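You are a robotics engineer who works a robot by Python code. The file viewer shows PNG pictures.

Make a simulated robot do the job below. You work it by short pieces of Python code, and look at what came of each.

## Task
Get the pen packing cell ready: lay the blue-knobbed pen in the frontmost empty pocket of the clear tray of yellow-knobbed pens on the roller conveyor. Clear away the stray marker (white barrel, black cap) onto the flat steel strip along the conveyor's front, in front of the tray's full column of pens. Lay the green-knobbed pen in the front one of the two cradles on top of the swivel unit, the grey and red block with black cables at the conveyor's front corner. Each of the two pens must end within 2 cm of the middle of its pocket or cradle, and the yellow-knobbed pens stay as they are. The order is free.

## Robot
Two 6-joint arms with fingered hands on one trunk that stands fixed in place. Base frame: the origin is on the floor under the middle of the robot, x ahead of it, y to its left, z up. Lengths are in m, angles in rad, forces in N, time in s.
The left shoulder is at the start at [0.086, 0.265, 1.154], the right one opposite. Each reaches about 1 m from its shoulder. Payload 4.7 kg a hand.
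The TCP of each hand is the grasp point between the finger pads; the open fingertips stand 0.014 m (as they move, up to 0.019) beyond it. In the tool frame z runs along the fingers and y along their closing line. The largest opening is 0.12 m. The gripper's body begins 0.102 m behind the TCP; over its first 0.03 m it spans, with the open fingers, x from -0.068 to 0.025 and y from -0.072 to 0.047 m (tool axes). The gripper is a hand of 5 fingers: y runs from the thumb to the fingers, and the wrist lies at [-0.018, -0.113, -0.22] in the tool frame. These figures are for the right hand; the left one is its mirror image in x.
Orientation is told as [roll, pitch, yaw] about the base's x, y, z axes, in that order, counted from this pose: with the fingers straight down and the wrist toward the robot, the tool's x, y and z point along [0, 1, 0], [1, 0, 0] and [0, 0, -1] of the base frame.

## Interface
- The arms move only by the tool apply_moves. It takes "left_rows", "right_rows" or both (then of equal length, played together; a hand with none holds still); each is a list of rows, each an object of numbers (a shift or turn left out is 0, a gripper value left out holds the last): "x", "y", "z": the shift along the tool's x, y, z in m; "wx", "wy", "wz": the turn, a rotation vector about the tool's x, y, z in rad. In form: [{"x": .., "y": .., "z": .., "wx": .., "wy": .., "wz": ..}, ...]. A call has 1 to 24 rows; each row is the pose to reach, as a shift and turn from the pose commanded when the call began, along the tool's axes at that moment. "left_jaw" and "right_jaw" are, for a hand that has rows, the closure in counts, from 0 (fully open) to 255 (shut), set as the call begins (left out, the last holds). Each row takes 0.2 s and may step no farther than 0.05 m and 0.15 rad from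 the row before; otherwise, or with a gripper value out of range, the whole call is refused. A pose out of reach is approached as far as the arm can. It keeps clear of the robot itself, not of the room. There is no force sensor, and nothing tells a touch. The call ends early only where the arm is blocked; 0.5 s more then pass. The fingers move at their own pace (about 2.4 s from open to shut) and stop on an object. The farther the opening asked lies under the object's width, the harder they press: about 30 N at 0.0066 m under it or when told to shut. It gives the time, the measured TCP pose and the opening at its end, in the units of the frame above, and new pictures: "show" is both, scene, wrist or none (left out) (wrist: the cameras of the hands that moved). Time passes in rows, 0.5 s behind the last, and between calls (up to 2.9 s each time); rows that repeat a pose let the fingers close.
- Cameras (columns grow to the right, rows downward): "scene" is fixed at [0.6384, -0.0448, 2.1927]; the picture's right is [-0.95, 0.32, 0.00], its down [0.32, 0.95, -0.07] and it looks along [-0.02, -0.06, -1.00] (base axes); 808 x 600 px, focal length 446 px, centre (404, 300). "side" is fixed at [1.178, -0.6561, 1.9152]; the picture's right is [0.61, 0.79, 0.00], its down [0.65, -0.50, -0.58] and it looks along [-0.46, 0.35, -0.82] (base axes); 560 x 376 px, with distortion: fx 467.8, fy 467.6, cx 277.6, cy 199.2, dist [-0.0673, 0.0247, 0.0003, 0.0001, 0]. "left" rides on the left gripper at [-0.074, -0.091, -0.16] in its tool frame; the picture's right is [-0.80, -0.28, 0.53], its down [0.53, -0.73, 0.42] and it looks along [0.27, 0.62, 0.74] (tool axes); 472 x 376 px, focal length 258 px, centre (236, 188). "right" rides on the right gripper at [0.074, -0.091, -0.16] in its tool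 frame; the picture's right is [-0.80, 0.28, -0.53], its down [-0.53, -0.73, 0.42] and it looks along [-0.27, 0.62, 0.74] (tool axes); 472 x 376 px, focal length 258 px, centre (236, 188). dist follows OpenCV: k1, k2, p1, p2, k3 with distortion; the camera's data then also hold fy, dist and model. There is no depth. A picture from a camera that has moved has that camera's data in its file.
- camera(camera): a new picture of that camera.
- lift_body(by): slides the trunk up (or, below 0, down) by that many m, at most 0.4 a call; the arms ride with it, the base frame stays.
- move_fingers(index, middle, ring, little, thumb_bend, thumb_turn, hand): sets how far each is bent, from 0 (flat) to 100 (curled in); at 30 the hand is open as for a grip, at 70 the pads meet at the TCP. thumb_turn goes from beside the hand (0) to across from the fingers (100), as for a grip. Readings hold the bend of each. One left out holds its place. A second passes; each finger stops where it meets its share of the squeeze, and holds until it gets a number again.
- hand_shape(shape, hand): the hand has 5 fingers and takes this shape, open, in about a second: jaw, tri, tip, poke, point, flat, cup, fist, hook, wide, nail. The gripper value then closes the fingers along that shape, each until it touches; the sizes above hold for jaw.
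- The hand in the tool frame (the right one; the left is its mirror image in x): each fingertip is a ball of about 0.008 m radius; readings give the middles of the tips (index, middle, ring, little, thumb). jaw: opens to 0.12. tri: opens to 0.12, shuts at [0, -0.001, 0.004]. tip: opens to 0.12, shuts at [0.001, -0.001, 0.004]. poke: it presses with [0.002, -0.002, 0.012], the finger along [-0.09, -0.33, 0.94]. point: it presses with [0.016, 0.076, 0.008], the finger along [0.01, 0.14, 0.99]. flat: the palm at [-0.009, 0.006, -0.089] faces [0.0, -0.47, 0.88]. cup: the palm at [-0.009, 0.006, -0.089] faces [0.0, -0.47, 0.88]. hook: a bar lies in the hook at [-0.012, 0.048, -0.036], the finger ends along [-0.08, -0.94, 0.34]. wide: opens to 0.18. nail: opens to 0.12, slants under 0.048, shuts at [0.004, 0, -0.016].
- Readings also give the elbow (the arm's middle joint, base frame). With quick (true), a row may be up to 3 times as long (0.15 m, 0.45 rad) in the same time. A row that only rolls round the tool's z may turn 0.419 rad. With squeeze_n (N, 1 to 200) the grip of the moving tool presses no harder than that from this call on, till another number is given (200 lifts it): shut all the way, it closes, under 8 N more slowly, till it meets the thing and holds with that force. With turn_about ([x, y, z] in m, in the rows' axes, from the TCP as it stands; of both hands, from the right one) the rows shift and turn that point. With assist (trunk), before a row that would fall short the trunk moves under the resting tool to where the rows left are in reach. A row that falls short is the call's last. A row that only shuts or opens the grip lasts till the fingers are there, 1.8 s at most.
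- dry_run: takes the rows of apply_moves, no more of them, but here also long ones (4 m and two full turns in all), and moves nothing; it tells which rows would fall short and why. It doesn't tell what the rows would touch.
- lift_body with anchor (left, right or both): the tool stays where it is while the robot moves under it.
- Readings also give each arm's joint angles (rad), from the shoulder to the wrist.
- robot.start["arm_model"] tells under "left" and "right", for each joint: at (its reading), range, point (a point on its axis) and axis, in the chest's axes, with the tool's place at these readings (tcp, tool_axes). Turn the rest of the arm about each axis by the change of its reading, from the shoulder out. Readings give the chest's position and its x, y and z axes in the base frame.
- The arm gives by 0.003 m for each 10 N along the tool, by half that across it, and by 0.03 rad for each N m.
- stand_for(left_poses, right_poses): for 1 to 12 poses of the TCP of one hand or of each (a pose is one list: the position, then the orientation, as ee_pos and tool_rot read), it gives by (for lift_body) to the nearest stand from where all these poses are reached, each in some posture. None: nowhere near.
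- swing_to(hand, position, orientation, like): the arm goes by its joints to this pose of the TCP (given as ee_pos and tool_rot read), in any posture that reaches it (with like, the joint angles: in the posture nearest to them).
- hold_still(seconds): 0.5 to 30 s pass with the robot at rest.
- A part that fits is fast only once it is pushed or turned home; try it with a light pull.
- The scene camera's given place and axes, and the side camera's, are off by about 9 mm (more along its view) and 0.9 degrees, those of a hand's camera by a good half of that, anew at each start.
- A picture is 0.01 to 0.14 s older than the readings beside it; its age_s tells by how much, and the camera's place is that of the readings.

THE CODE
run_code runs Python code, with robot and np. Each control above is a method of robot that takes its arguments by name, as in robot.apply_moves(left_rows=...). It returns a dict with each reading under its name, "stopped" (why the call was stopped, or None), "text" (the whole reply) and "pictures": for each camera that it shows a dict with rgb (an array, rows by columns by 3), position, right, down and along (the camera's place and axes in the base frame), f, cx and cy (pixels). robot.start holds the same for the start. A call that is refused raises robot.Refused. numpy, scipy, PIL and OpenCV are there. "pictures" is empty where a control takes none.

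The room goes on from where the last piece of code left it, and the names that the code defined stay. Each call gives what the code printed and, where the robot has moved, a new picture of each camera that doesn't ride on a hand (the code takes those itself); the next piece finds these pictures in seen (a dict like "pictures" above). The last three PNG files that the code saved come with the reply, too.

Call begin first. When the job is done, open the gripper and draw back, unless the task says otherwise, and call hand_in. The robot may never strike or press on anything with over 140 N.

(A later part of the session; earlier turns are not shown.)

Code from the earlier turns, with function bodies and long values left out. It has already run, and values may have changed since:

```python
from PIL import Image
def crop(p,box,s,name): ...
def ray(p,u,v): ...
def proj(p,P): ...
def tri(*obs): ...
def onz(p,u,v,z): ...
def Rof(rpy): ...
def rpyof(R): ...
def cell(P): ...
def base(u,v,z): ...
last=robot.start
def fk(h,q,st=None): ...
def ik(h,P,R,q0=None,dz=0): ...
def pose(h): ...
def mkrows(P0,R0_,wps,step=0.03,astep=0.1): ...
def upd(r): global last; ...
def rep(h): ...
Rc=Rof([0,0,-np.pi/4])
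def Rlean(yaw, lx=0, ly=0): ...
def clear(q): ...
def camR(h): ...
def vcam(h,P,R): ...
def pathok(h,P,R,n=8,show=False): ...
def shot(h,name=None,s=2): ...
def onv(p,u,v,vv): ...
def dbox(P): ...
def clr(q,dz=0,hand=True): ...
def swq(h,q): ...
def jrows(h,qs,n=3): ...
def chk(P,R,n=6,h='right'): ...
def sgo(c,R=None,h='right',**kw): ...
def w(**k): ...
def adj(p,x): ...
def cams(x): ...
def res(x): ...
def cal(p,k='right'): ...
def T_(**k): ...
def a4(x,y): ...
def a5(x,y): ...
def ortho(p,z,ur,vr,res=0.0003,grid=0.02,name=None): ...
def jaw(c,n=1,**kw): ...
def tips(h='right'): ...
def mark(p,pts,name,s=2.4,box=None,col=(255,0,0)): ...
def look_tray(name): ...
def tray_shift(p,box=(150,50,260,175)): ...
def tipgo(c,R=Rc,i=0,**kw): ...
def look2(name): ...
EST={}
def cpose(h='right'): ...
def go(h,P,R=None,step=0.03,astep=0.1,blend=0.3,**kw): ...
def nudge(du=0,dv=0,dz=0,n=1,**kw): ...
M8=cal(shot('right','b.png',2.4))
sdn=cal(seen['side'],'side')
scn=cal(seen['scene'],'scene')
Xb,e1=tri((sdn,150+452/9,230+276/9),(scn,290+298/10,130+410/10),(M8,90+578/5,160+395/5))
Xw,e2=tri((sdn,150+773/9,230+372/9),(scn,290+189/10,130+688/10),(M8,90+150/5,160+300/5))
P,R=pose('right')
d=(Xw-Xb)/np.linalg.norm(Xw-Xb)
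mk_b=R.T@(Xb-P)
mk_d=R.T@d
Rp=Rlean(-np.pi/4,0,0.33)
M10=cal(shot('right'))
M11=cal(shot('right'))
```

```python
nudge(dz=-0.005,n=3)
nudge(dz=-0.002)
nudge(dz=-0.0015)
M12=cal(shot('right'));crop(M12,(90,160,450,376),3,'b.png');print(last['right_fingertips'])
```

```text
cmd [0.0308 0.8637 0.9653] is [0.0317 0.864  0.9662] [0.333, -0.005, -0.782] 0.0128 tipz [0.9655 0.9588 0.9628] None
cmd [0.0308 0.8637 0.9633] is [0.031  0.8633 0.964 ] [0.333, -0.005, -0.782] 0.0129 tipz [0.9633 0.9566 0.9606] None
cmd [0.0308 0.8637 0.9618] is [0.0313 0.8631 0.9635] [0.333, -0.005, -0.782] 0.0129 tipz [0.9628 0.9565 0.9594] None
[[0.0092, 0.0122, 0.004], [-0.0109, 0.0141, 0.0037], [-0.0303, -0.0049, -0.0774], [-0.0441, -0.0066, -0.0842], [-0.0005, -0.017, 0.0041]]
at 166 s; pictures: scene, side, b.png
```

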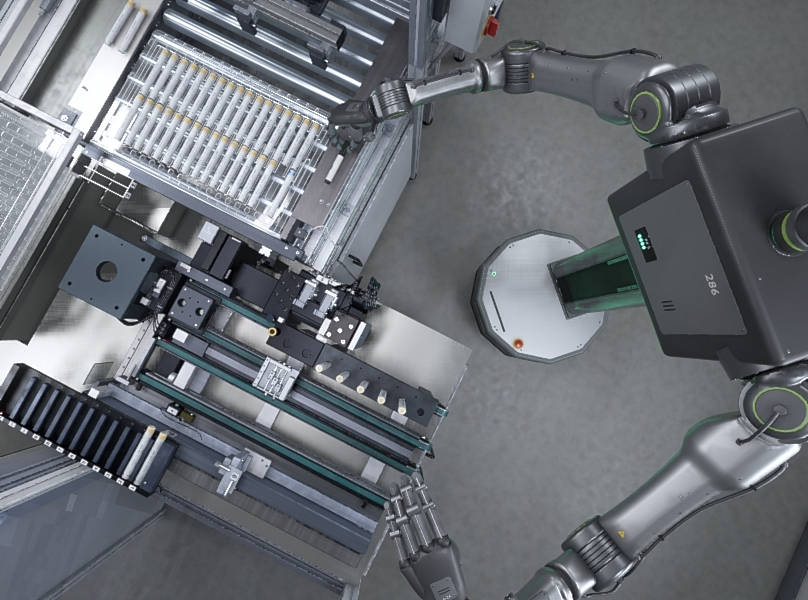

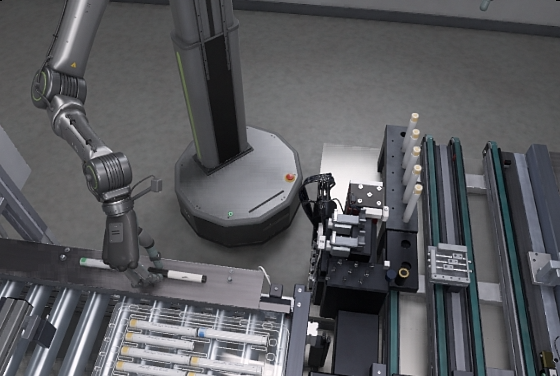

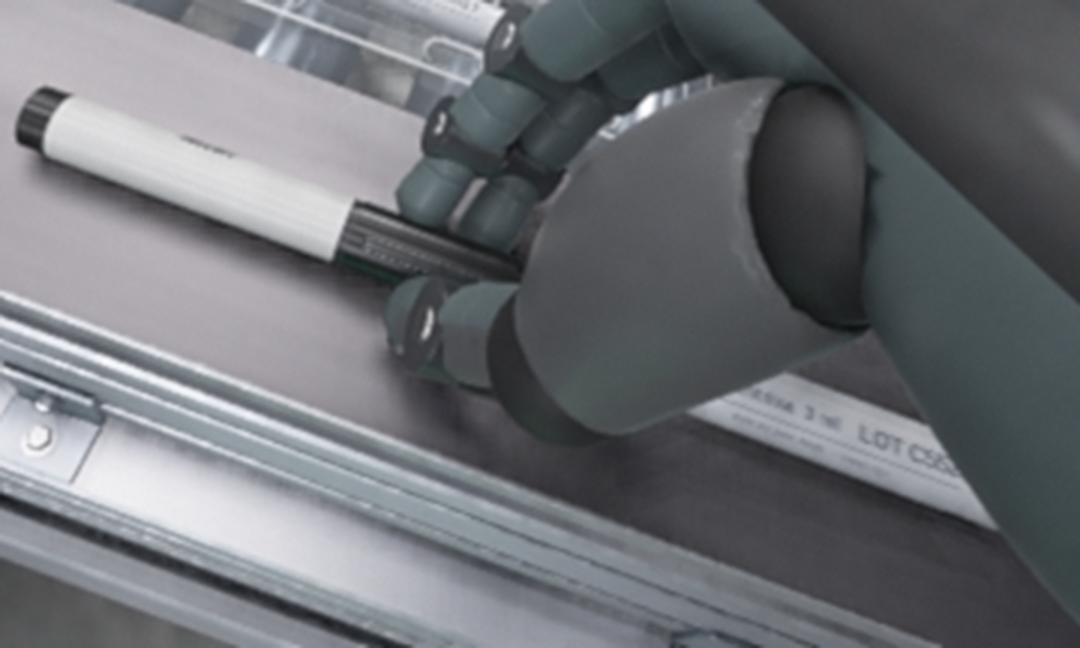

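```python
nudge(dz=-0.001)
jaw(255,n=2,squeeze_n=2)
jaw(215,n=3)
jaw(203,n=3)
M13=cal(shot('right'));crop(M13,(90,160,450,376),3,'a.png')
r=upd(robot.hold_still(seconds=1.0))
jaw(180,n=3)
M14=cal(shot('right'));crop(M14,(90,160,450,376),3,'b.png')
```

```text
cmd [0.0308 0.8637 0.9608] is [0.0313 0.8632 0.9633] [0.333, -0.006, -0.782] 0.0126 tipz [0.9627 0.9566 0.9592] None
255 0.0152 [67.0, 67.0, 99.0, 100.0, 65.0, 100.0] [[0.0103, 0.0139, 0.0041], [-0.0099, 0.014, 0.0038], [-0.0287, -0.0067, -0.0731], [-0.0445, -0.009, -0.0793], [-0.0005, -0.017, 0.0041]]
215 0.0181 [66.0, 66.0, 99.0, 100.0, 64.0, 100.0] [[0.0095, 0.0164, 0.0038], [-0.0108, 0.0148, 0.0034], [-0.0287, -0.0067, -0.0731], [-0.0445, -0.009, -0.0793], [0.0002, -0.02, 0.0039]]
203 0.026 [64.0, 62.0, 99.0, 100.0, 61.0, 100.0] [[0.0095, 0.0172, 0.0042], [-0.0105, 0.0201, 0.0038], [-0.0287, -0.0067, -0.0731], [-0.0445, -0.009, -0.0793], [0.0001, -0.0223, 0.0031]]
180 0.0374 [58.0, 58.0, 95.0, 96.0, 57.0, 100.0] [[0.0096, 0.0258, 0.0046], [-0.0111, 0.0271, 0.0032], [-0.0293, -0.0092, -0.0663], [-0.0436, -0.0099, -0.0748], [-0.0005, -0.0273, 0.003]]
at 172 s; pictures: scene, side, a.png, b.png
```

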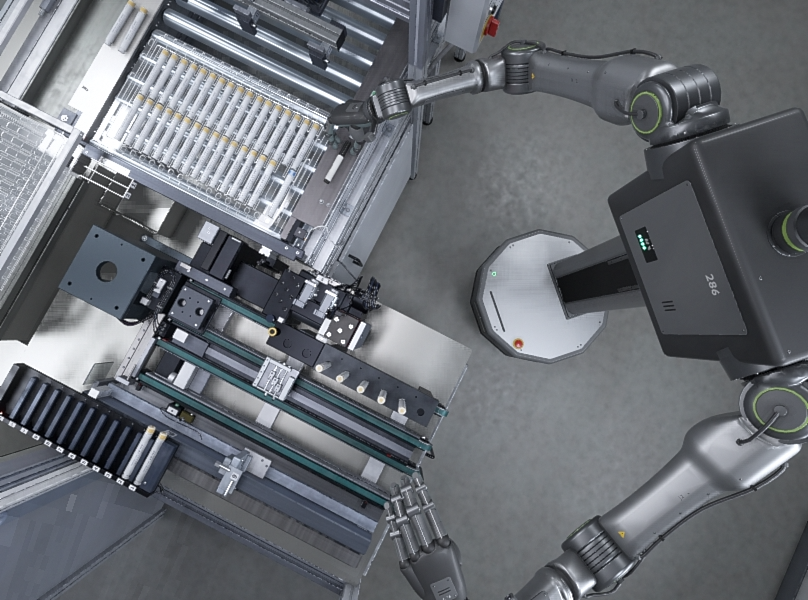

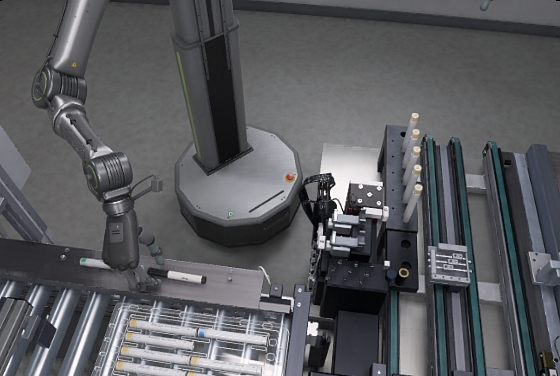

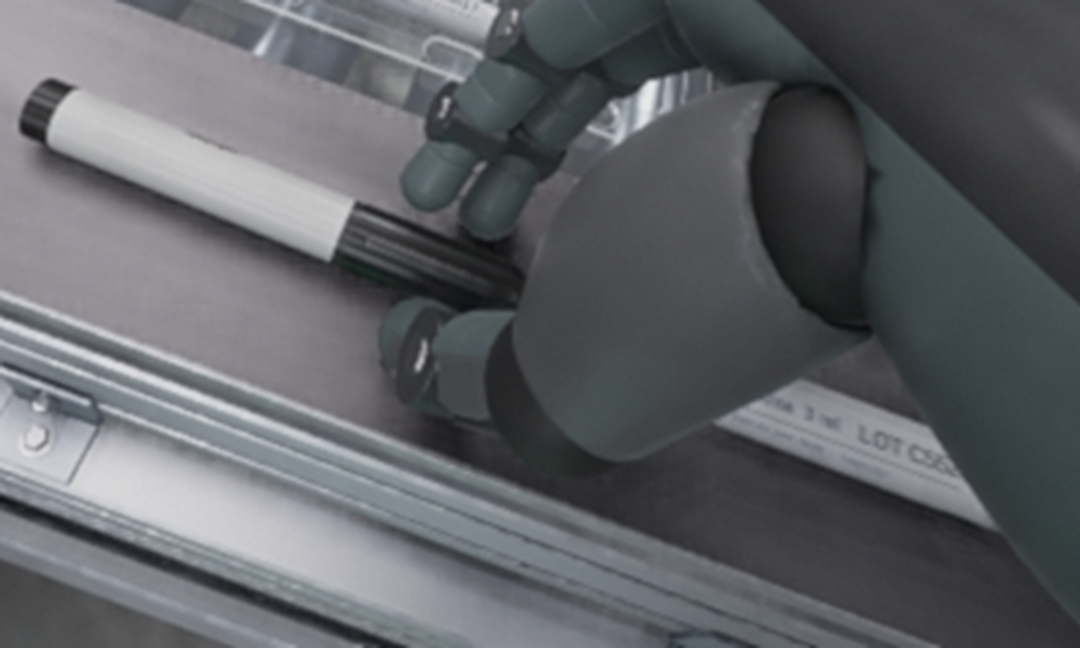

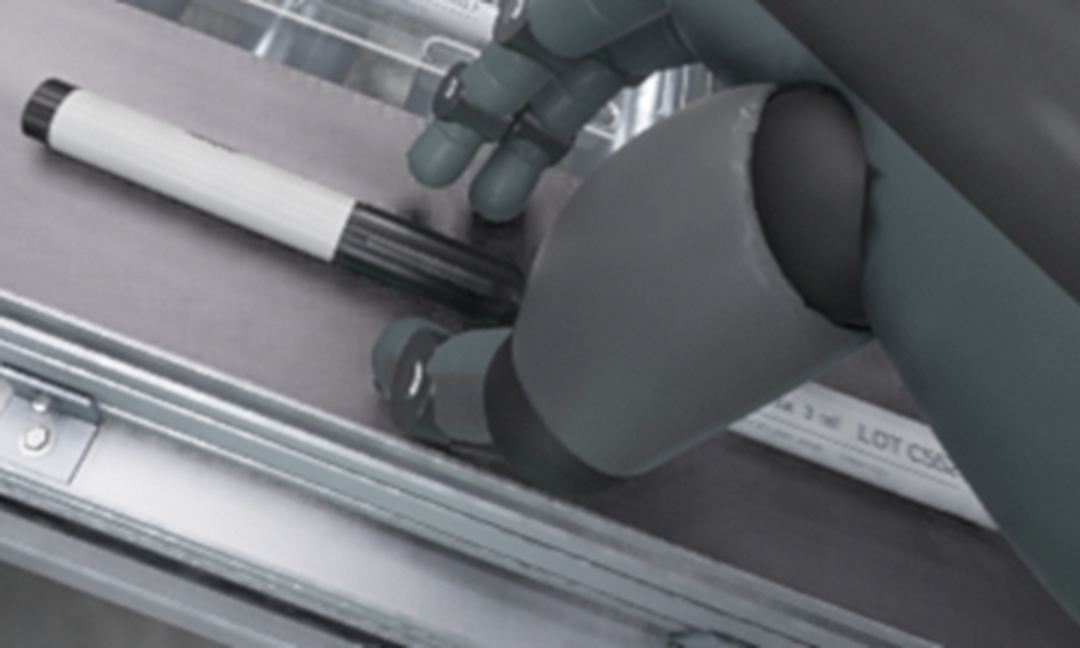

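```python
nudge(dz=0.03,n=5)
sgo((0.02,0.861,0.995),Rc,step=0.01)
G0=cal(shot('right','a.png',2.4))
ortho(G0,0.955,(-0.20,0.20),(0.81,0.93),res=0.00033,name='b.png')
for ly in(0,-0.1):
  for lx in(0,-0.1):
    for z in(0.96,0.99):
        q,e,pts=ik('right',base(-0.083,0.861,z),Rlean(-np.pi/4,lx,ly));print(ly,lx,z,round(e,4),pts[3],clr(q,hand=False)[:3])
print(last['trunk travel left (down, up)'])
```

```text
cmd [0.0308 0.8637 0.9908] is [0.0308 0.8624 0.9923] [0.333, -0.003, -0.782] 0.0366 tipz [0.9912 0.9836 0.9891] None
right t 174.6 pos [0.6226, -0.5942, 0.9956] cell [0.0201 0.8604 0.9956] rot [0.0, 0.002, -0.782] w 0.0366 elbow [0.2062, -0.5443, 1.1506] q [0.253, 0.721, 0.0, 1.628, 0.244, -1.431, 0.862] stopped None
0 0 0.96 0.0 [ 0.1298 -0.5894  1.1745] [0.1036 0.1013 0.0989]
0 0 0.99 0.0 [ 0.1302 -0.6032  1.1915] [0.099  0.0905 0.0866]
0 -0.1 0.96 0.0 [ 0.1145 -0.5826  1.1643] [0.1168 0.1112 0.1076]
0 -0.1 0.99 0.0 [ 0.1151 -0.5972  1.1813] [0.1119 0.1    0.0947]
-0.1 0 0.96 0.0 [ 0.1457 -0.5772  1.1644] [0.1193 0.1149 0.1125]
-0.1 0 0.99 0.0 [ 0.1468 -0.5908  1.18  ] [0.1143 0.1046 0.1005]
-0.1 -0.1 0.96 0.0 [ 0.1295 -0.5709  1.1543] [0.1297 0.1223 0.1186]
-0.1 -0.1 0.99 0.0 [ 0.1308 -0.5852  1.1699] [0.1249 0.1111 0.1059]
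[-0.929, 0.011]
at 175 s; pictures: scene, side, a.png, b.png
```

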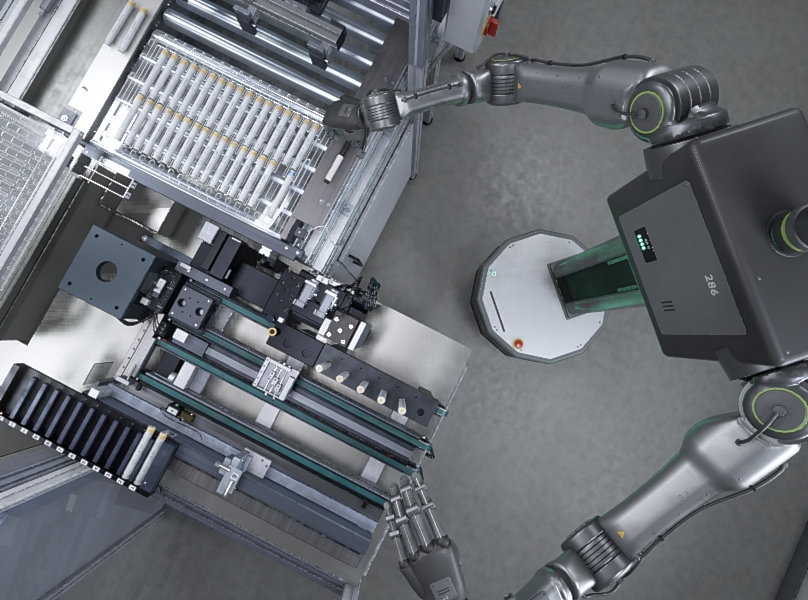

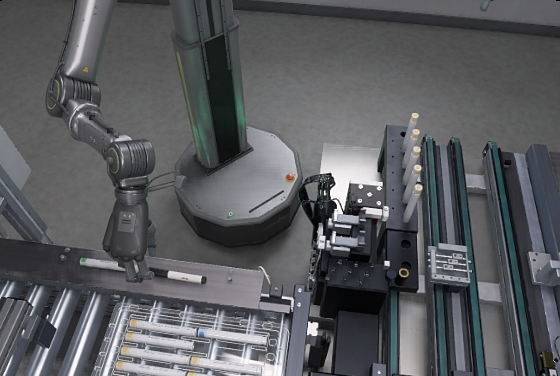

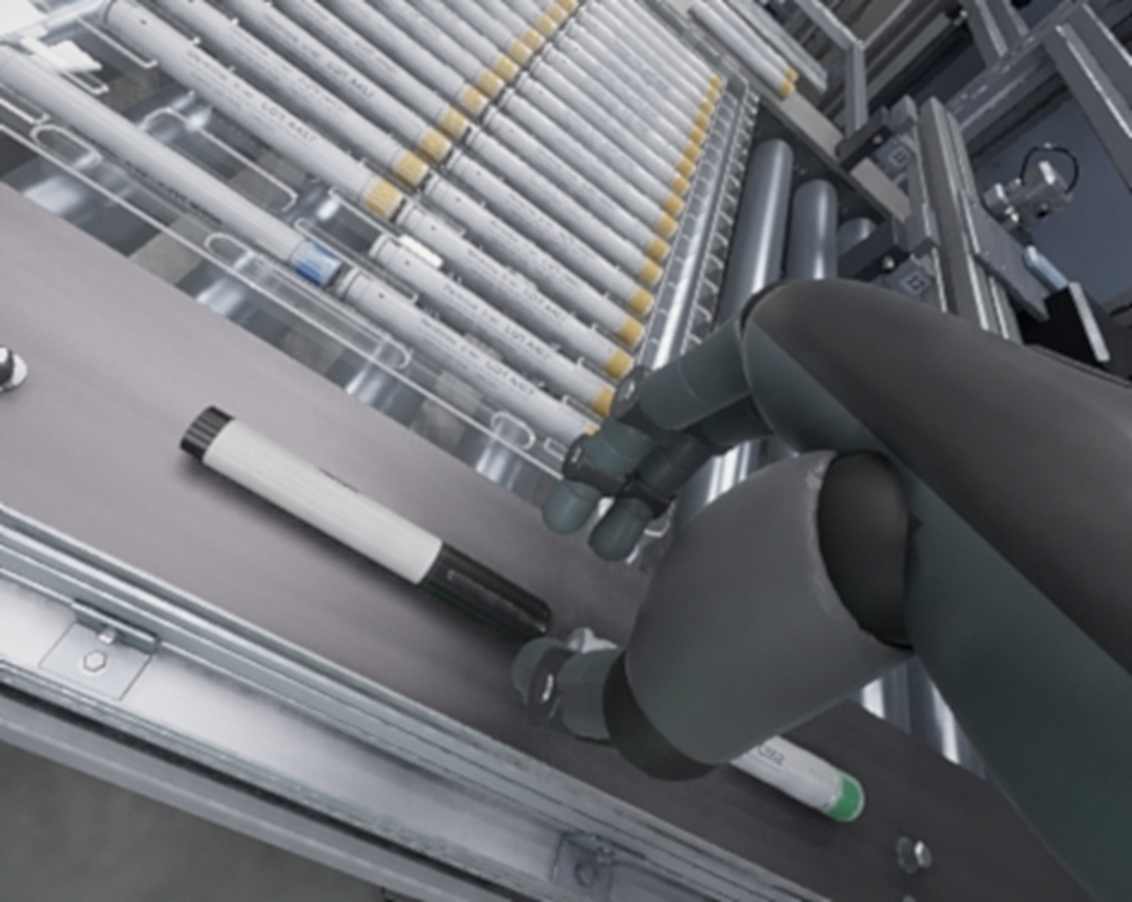

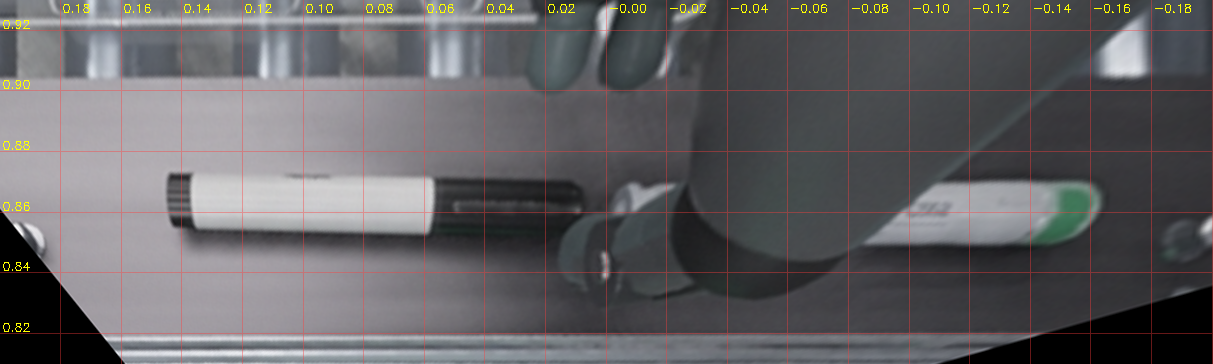

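```python
Rg=Rlean(-np.pi/4,-0.06,-0.05)
sgo((-0.02,0.861,0.982),Rg,step=0.015)
sgo((-0.081,0.861,0.98),Rg,step=0.012)
print(clr(last['right_joint angles'],hand=False))
G1=cal(shot('right','a.png',2.4))
ortho(G1,0.955,(-0.20,0.05),(0.81,0.93),res=0.00022,name='b.png');print(tips())
```

```text
right t 175.6 pos [0.5942, -0.6231, 0.9831] cell [-0.0204  0.8608  0.9831] rot [-0.048, -0.062, -0.78] w 0.0366 elbow [0.1713, -0.5527, 1.1479] q [0.171, 0.745, 0.0, 1.66, 0.188, -1.37, 0.871] stopped None
right t 177.4 pos [0.5515, -0.6672, 0.9794] cell [-0.0818  0.8618  0.9794] rot [-0.048, -0.062, -0.78] w 0.0366 elbow [0.1268, -0.5914, 1.1745] q [0.061, 0.86, 0.0, 1.679, 0.286, -1.281, 0.916] stopped None
[0.1144 0.1038 0.0993 0.2443 0.4915]
[[-0.0723  0.8878  0.976 ]
 [-0.0932  0.8882  0.9762]
 [-0.1076  0.8495  1.0454]
 [-0.1216  0.8474  1.0534]
 [-0.0823  0.8334  0.9744]]
at 177 s; pictures: scene, side, a.png, b.png
```

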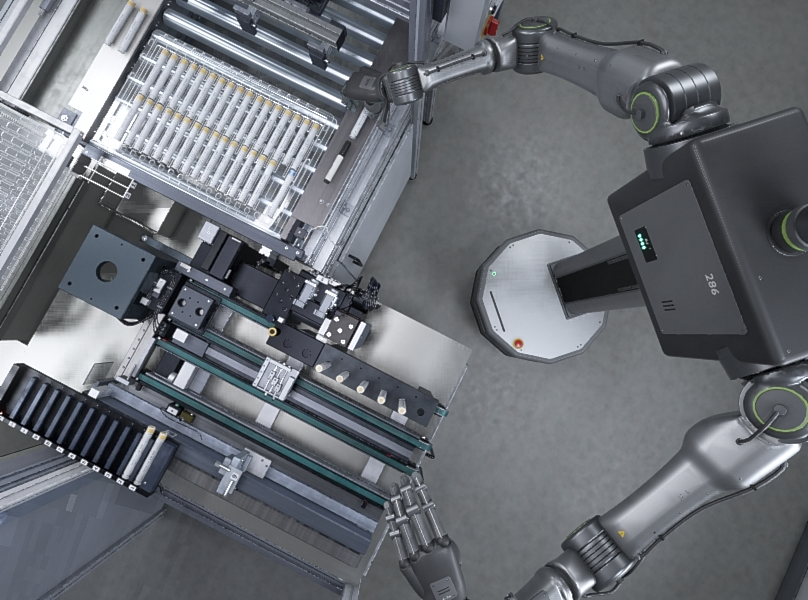

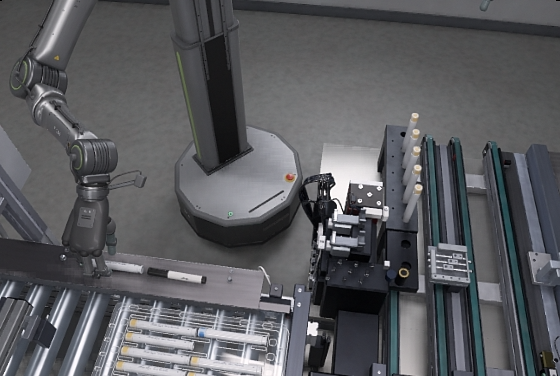

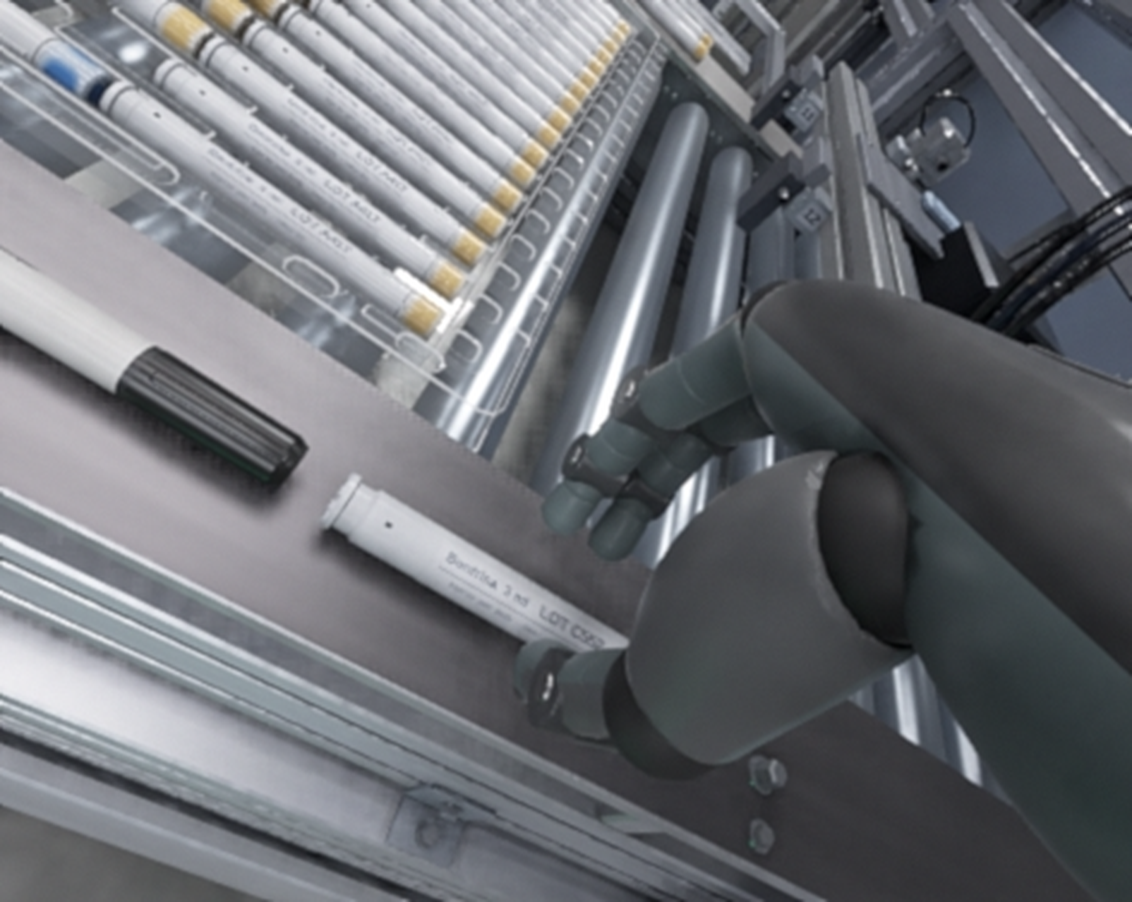

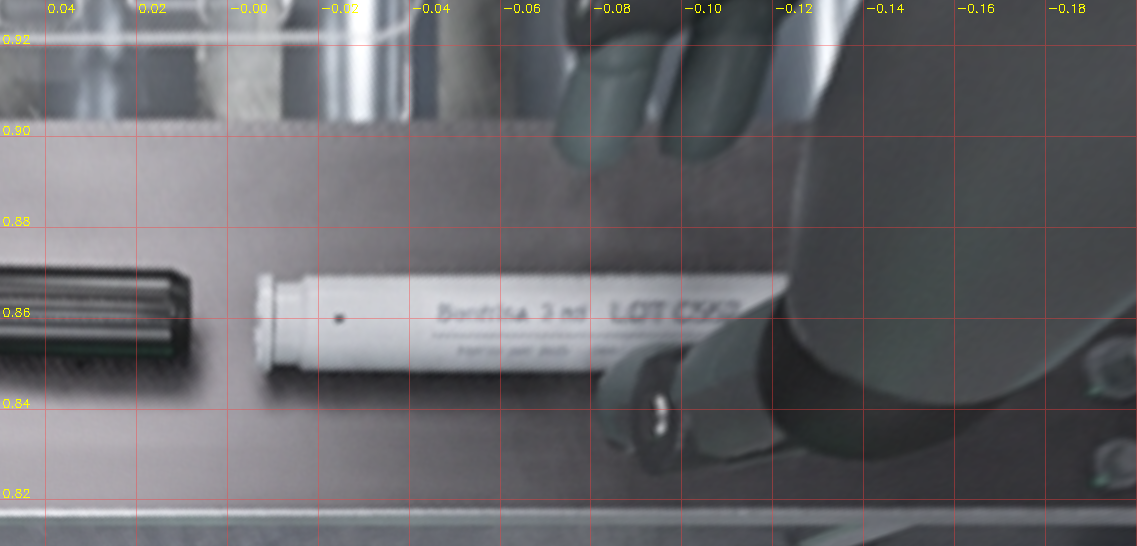

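```python
sgo((-0.082,0.861,0.966),Rg,step=0.005)
nudge(dz=-0.003,n=2);nudge(dz=-0.0015)
jaw(255,n=3,squeeze_n=8)
jaw(255,n=2)
nudge(dz=0.012,n=4)
G2=cal(shot('right'));crop(G2,(110,160,330,350),5,'a.png')
```

```text
right t 178.6 pos [0.552, -0.6671, 0.9655] cell [-0.0814  0.862   0.9655] rot [-0.048, -0.062, -0.78] w 0.0366 elbow [0.1252, -0.582, 1.1704] q [0.058, 0.838, 0.0, 1.656, 0.267, -1.257, 0.908] stopped None
cmd [-0.0818  0.8613  0.9628] is [-0.081   0.8615  0.9627] [-0.048, -0.062, -0.78] 0.0366 tipz [0.9593 0.9595 0.9577] None
cmd [-0.0818  0.8613  0.9614] is [-0.0811  0.862   0.9613] [-0.048, -0.062, -0.78] 0.0366 tipz [0.9579 0.9581 0.9563] None
255 0.0121 [67.0, 68.0, 100.0, 100.0, 63.0, 100.0] [[0.0107, 0.012, 0.0047], [-0.0104, 0.0123, 0.0047], [-0.0293, -0.0068, -0.0755], [-0.0426, -0.0082, -0.0834], [0.0006, -0.0197, 0.0034]]
255 0.0121 [67.0, 68.0, 100.0, 100.0, 63.0, 100.0] [[0.0107, 0.012, 0.0047], [-0.0104, 0.0123, 0.0047], [-0.0284, -0.0053, -0.0783], [-0.0436, -0.0074, -0.0846], [0.0006, -0.0197, 0.0034]]
cmd [-0.0818  0.8613  0.9734] is [-0.0805  0.8609  0.9749] [-0.048, -0.062, -0.78] 0.0118 tipz [0.9704 0.9715 0.9703] None
at 184 s; pictures: scene, side, a.png
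```

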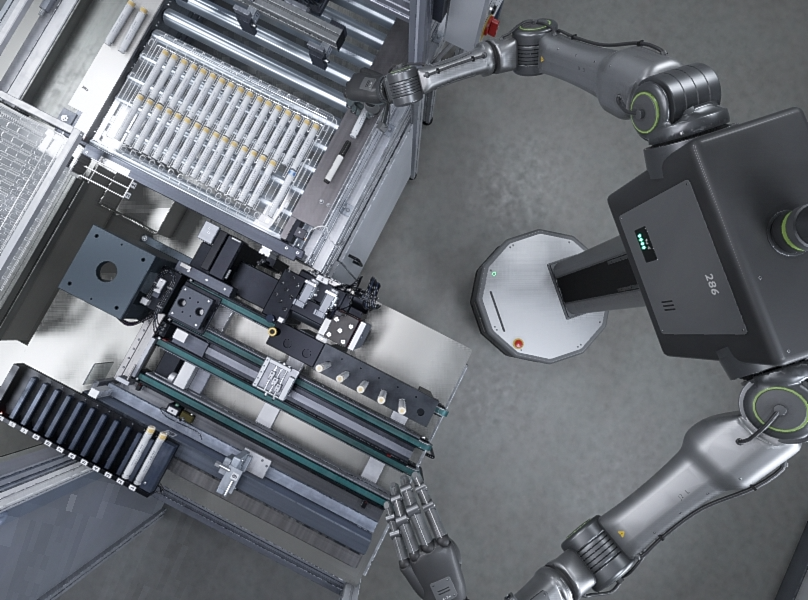

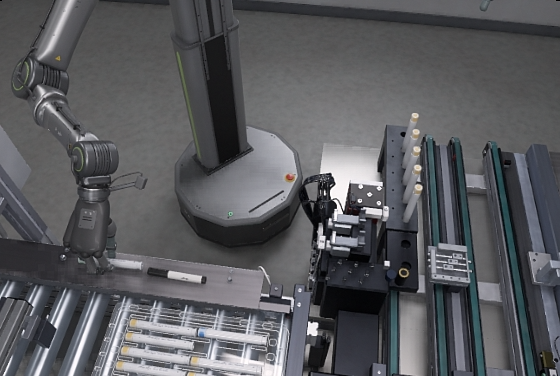

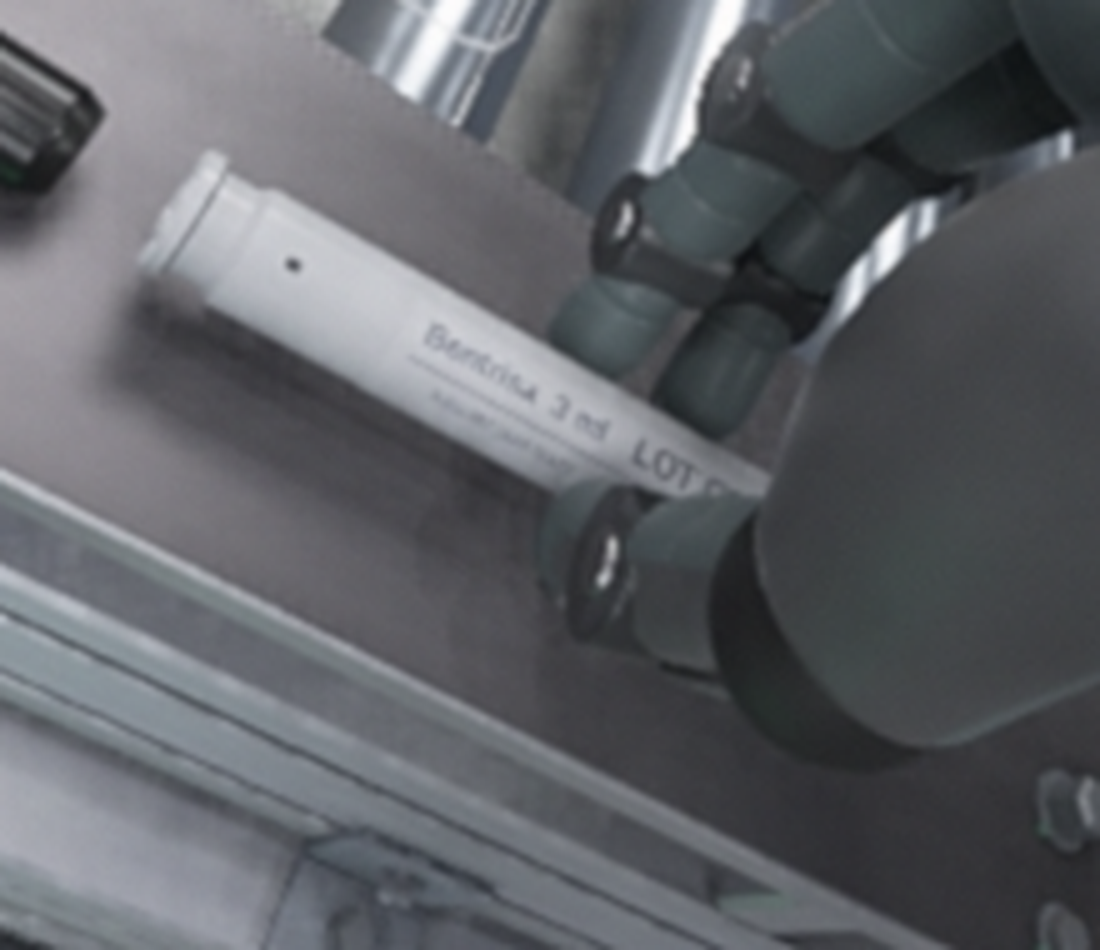

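```python
nudge(dz=0.016,n=3)
sgo((0.0,0.861,1.015),Rg,step=0.015)
sgo((0.26,0.84,1.09),Rg,step=0.025)
sgo((0.449,0.699,1.09),Rg,step=0.025)
G3=cal(shot('right','a.png',2.4))
sgo((0.449,0.699,1.06),Rg,step=0.01)
def look_cr(name,zs):
    B=cal(shot('right'))
    Image.fromarray(np.vstack([ortho(B,z,(0.36,0.56),(0.655,0.745),res=0.00018,grid=0.01) for z in zs])).save(name);return B
G4=look_cr('b.png',(last['right_ee_pos'][2]-0.008,1.0299))
crop(robot.camera(camera='side')['pictures']['side'],(280,170,420,290),7,'c.png')
```

```text
cmd [-0.0818  0.8613  0.9894] is [-0.0808  0.8608  0.9887] [-0.048, -0.062, -0.78] 0.0118 tipz [0.9842 0.9853 0.9841] None
right t 186.9 pos [0.6094, -0.6086, 1.0159] cell [0.0006 0.8613 1.0159] rot [-0.05, -0.06, -0.78] w 0.0107 elbow [0.1912, -0.5555, 1.1554] q [0.223, 0.75, 0.0, 1.703, 0.195, -1.464, 0.867] stopped None
right t 190.6 pos [0.779, -0.4114, 1.0888] cell [0.2599 0.8417 1.0888] rot [-0.049, -0.06, -0.78] w 0.0119 elbow [0.3828, -0.3673, 1.1657] q [0.698, 0.33, 0.0, 1.431, -0.213, -1.658, 0.756] stopped None
right t 193.2 pos [0.8114, -0.1782, 1.0894] cell [0.4477 0.6998 1.0894] rot [-0.05, -0.063, -0.782] w 0.0098 elbow [0.4167, -0.1856, 1.1971] q [0.881, -0.065, 0.0, 1.187, -0.574, -1.655, 0.899] stopped None
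right t 195.2 pos [0.8123, -0.1776, 1.0582] cell [0.4488 0.7    1.0582] rot [-0.053, -0.061, -0.789] w 0.0098 elbow [0.4088, -0.1843, 1.1884] q [0.862, -0.073, 0.0, 1.129, -0.585, -1.595, 0.944] stopped None
at 195 s; pictures: scene, side, a.png, b.png, c.png
```

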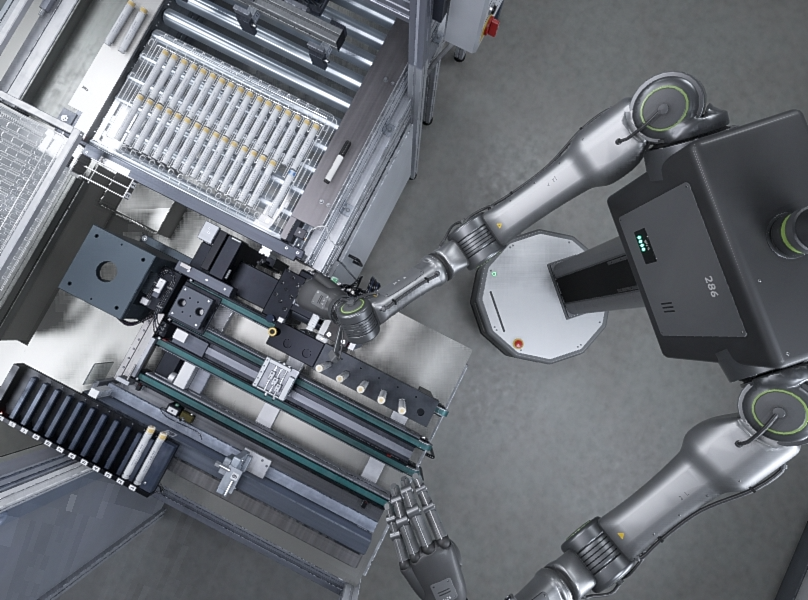

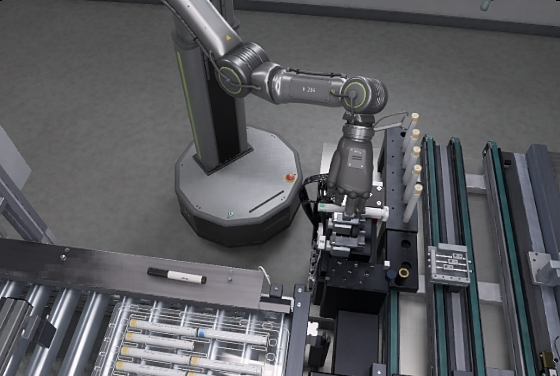

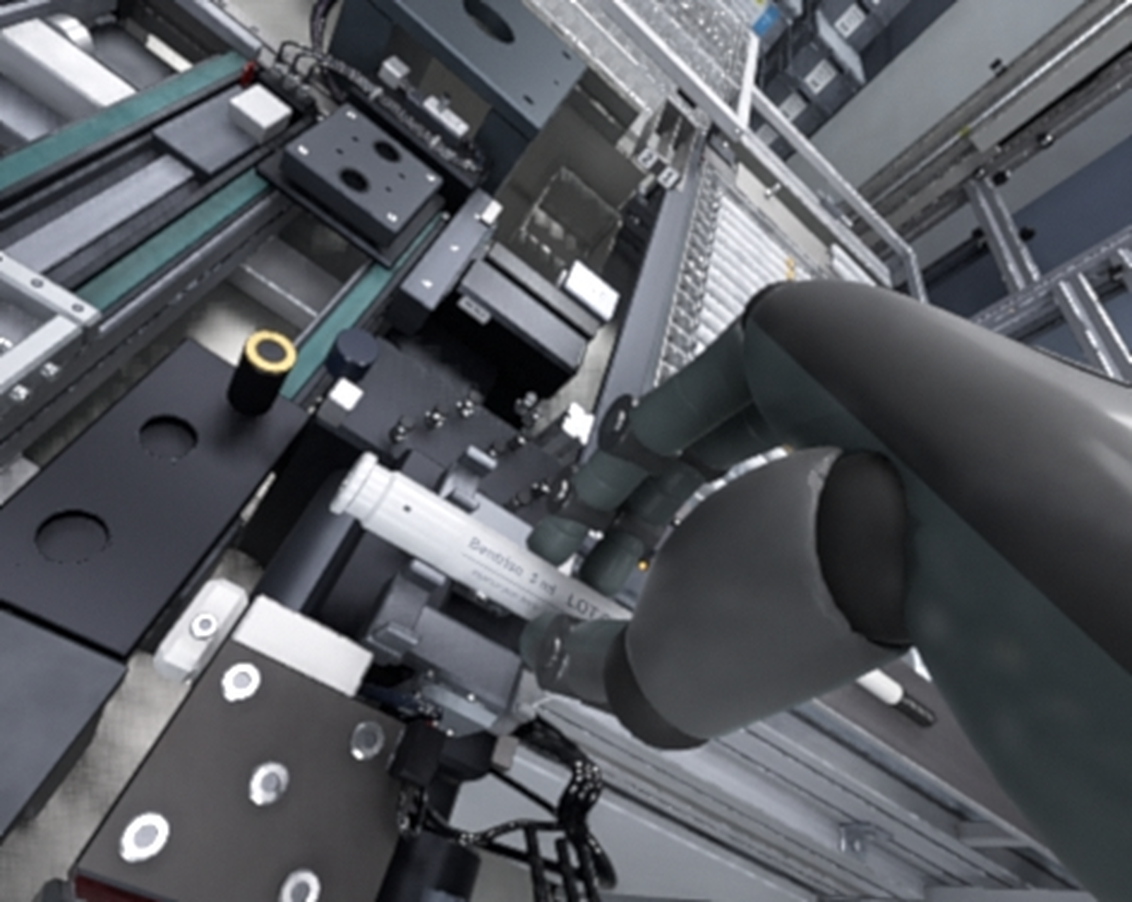

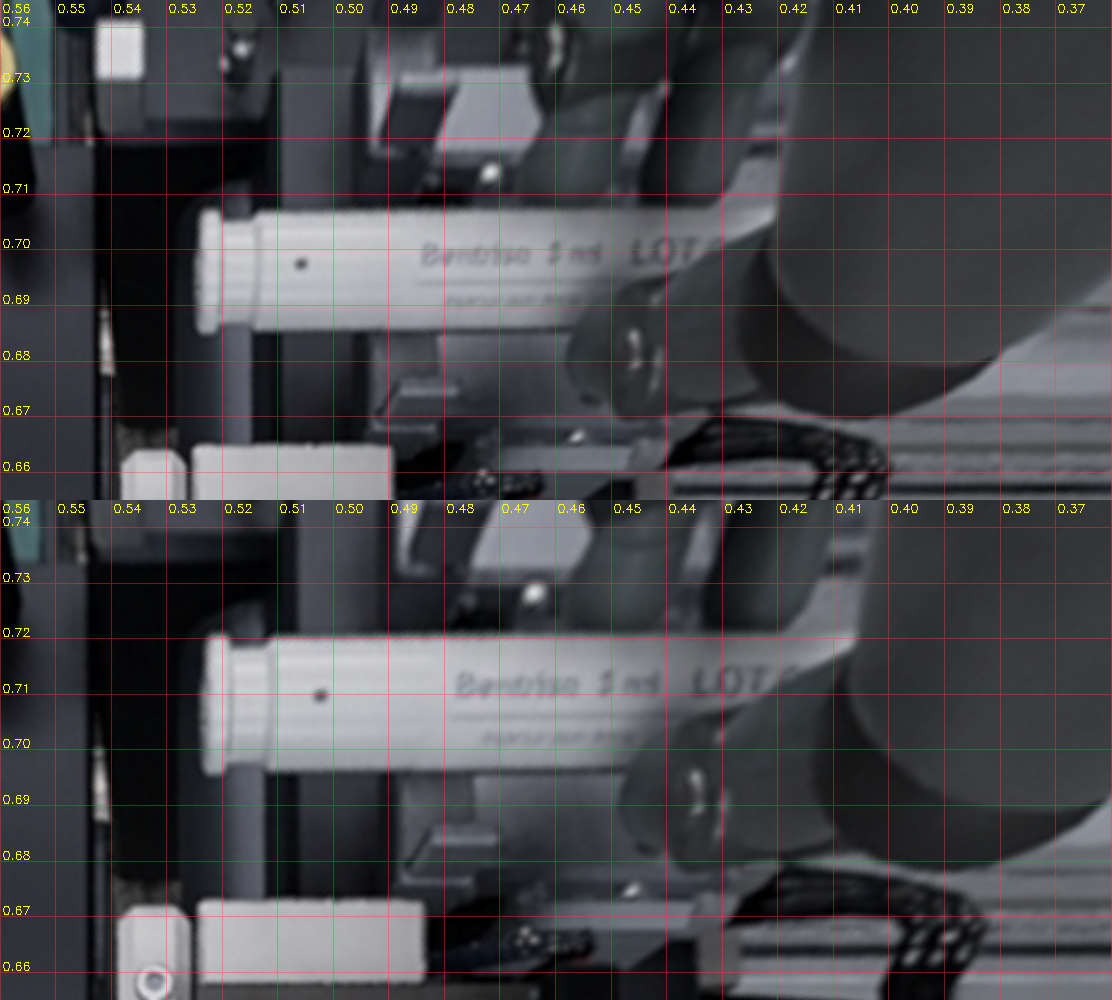

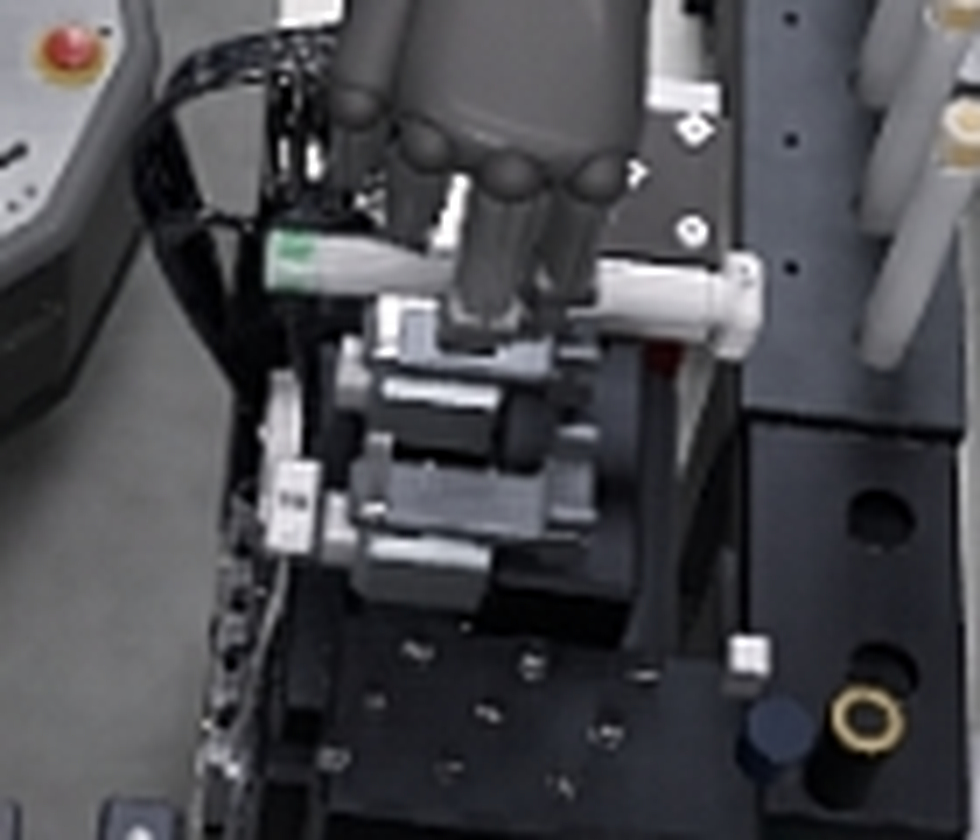

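```python
nudge(dz=-0.008,n=3)
nudge(dz=-0.005,n=3)
G5=look_cr('b.png',(last['right_ee_pos'][2]-0.006,1.0299))
crop(G5,(110,160,330,350),5,'a.png')
```

```text
cmd [0.4489 0.6993 1.0515] is [0.4491 0.6995 1.0536] [-0.053, -0.061, -0.79] 0.0104 tipz [1.0496 1.0502 1.0479] None
cmd [0.4489 0.6993 1.0465] is [0.4507 0.6998 1.0482] [-0.053, -0.061, -0.79] 0.0096 tipz [1.0432 1.0448 1.0425] None
at 197 s; pictures: scene, side, b.png, a.png
```

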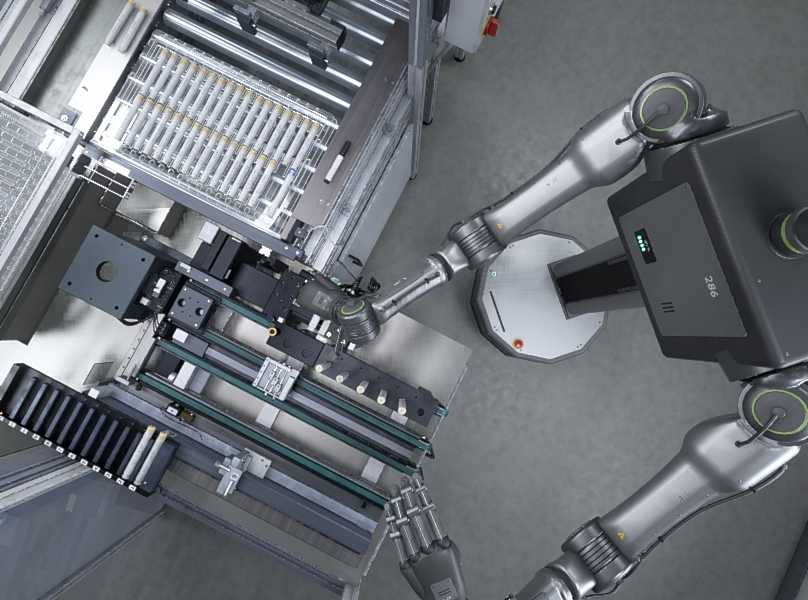

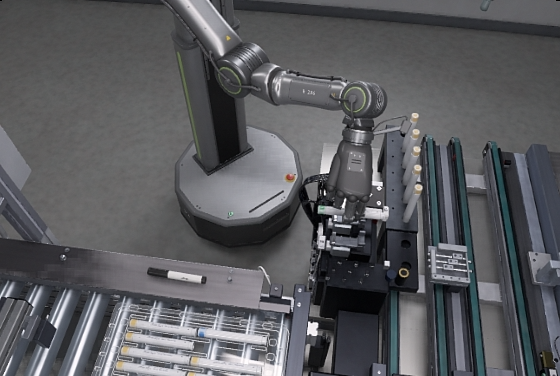

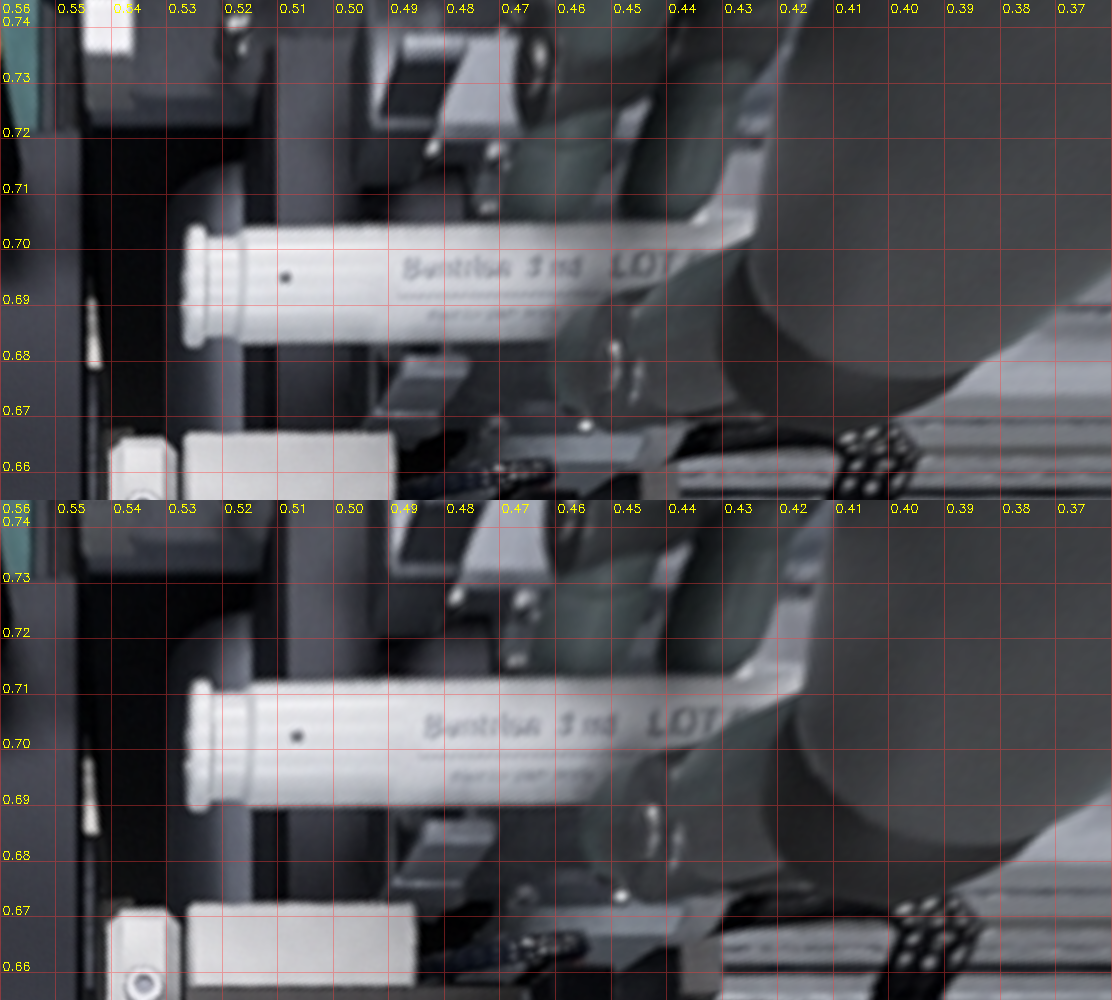

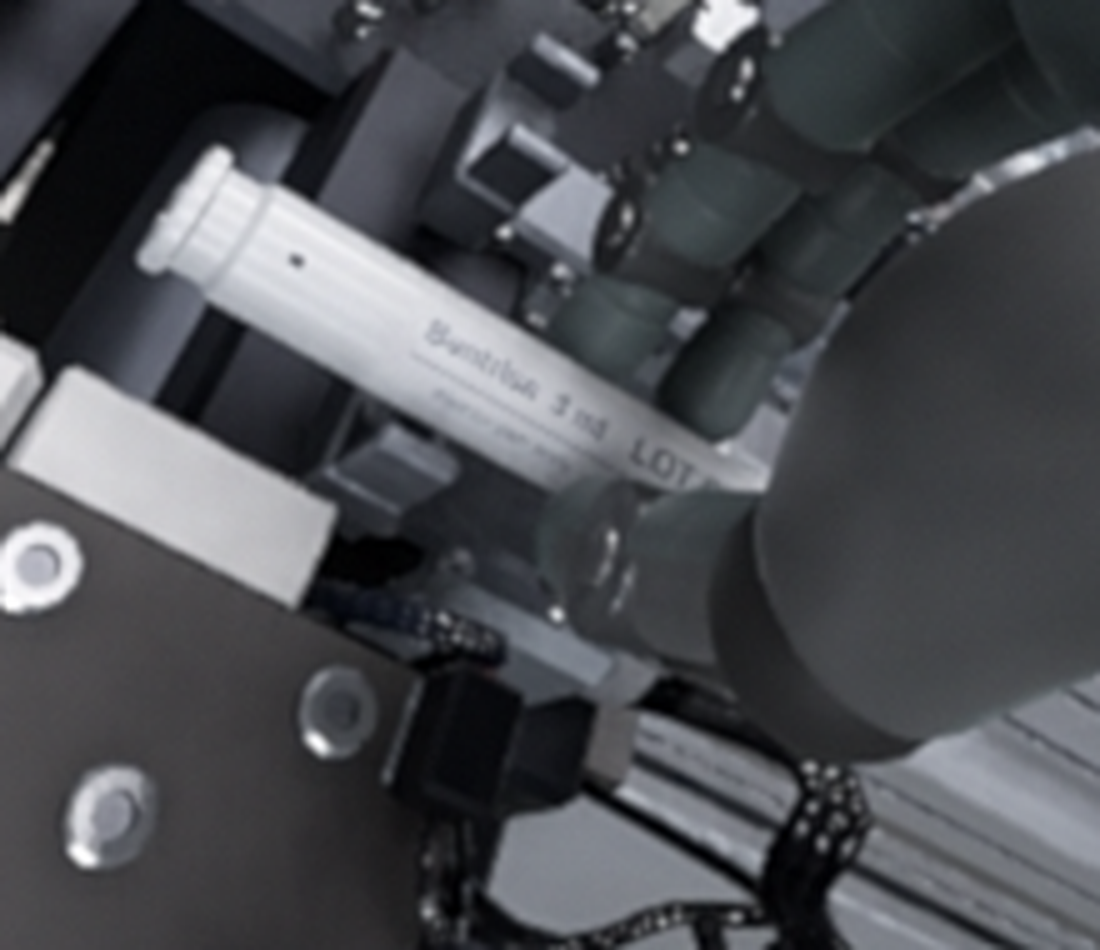

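```python
nudge(dv=0.0007,du=-0.0008,dz=-0.003,n=2)
for i in range(4): nudge(dz=-0.002)
G6=cal(shot('right'));crop(G6,(110,160,330,350),5,'a.png')
crop(robot.camera(camera='side')['pictures']['side'],(280,170,420,290),7,'c.png')
```

```text
cmd [0.4481 0.7    1.0435] is [0.4489 0.7001 1.0469] [-0.053, -0.061, -0.79] 0.0096 tipz [1.0417 1.0435 1.0412] None
cmd [0.4481 0.7    1.0415] is [0.4499 0.7    1.0418] [-0.053, -0.061, -0.79] 0.0099 tipz [1.0374 1.0384 1.0361] None
cmd [0.4481 0.7    1.0395] is [0.45   0.6998 1.0412] [-0.053, -0.061, -0.79] 0.0099 tipz [1.0368 1.0378 1.0355] None
cmd [0.4481 0.7    1.0375] is [0.4489 0.7002 1.0398] [-0.052, -0.061, -0.789] 0.0099 tipz [1.0354 1.0364 1.0341] None
cmd [0.4481 0.7    1.0355] is [0.449  0.7002 1.0397] [-0.049, -0.063, -0.792] 0.0099 tipz [1.0354 1.0363 1.034 ] None
at 200 s; pictures: scene, side, a.png, c.png
```

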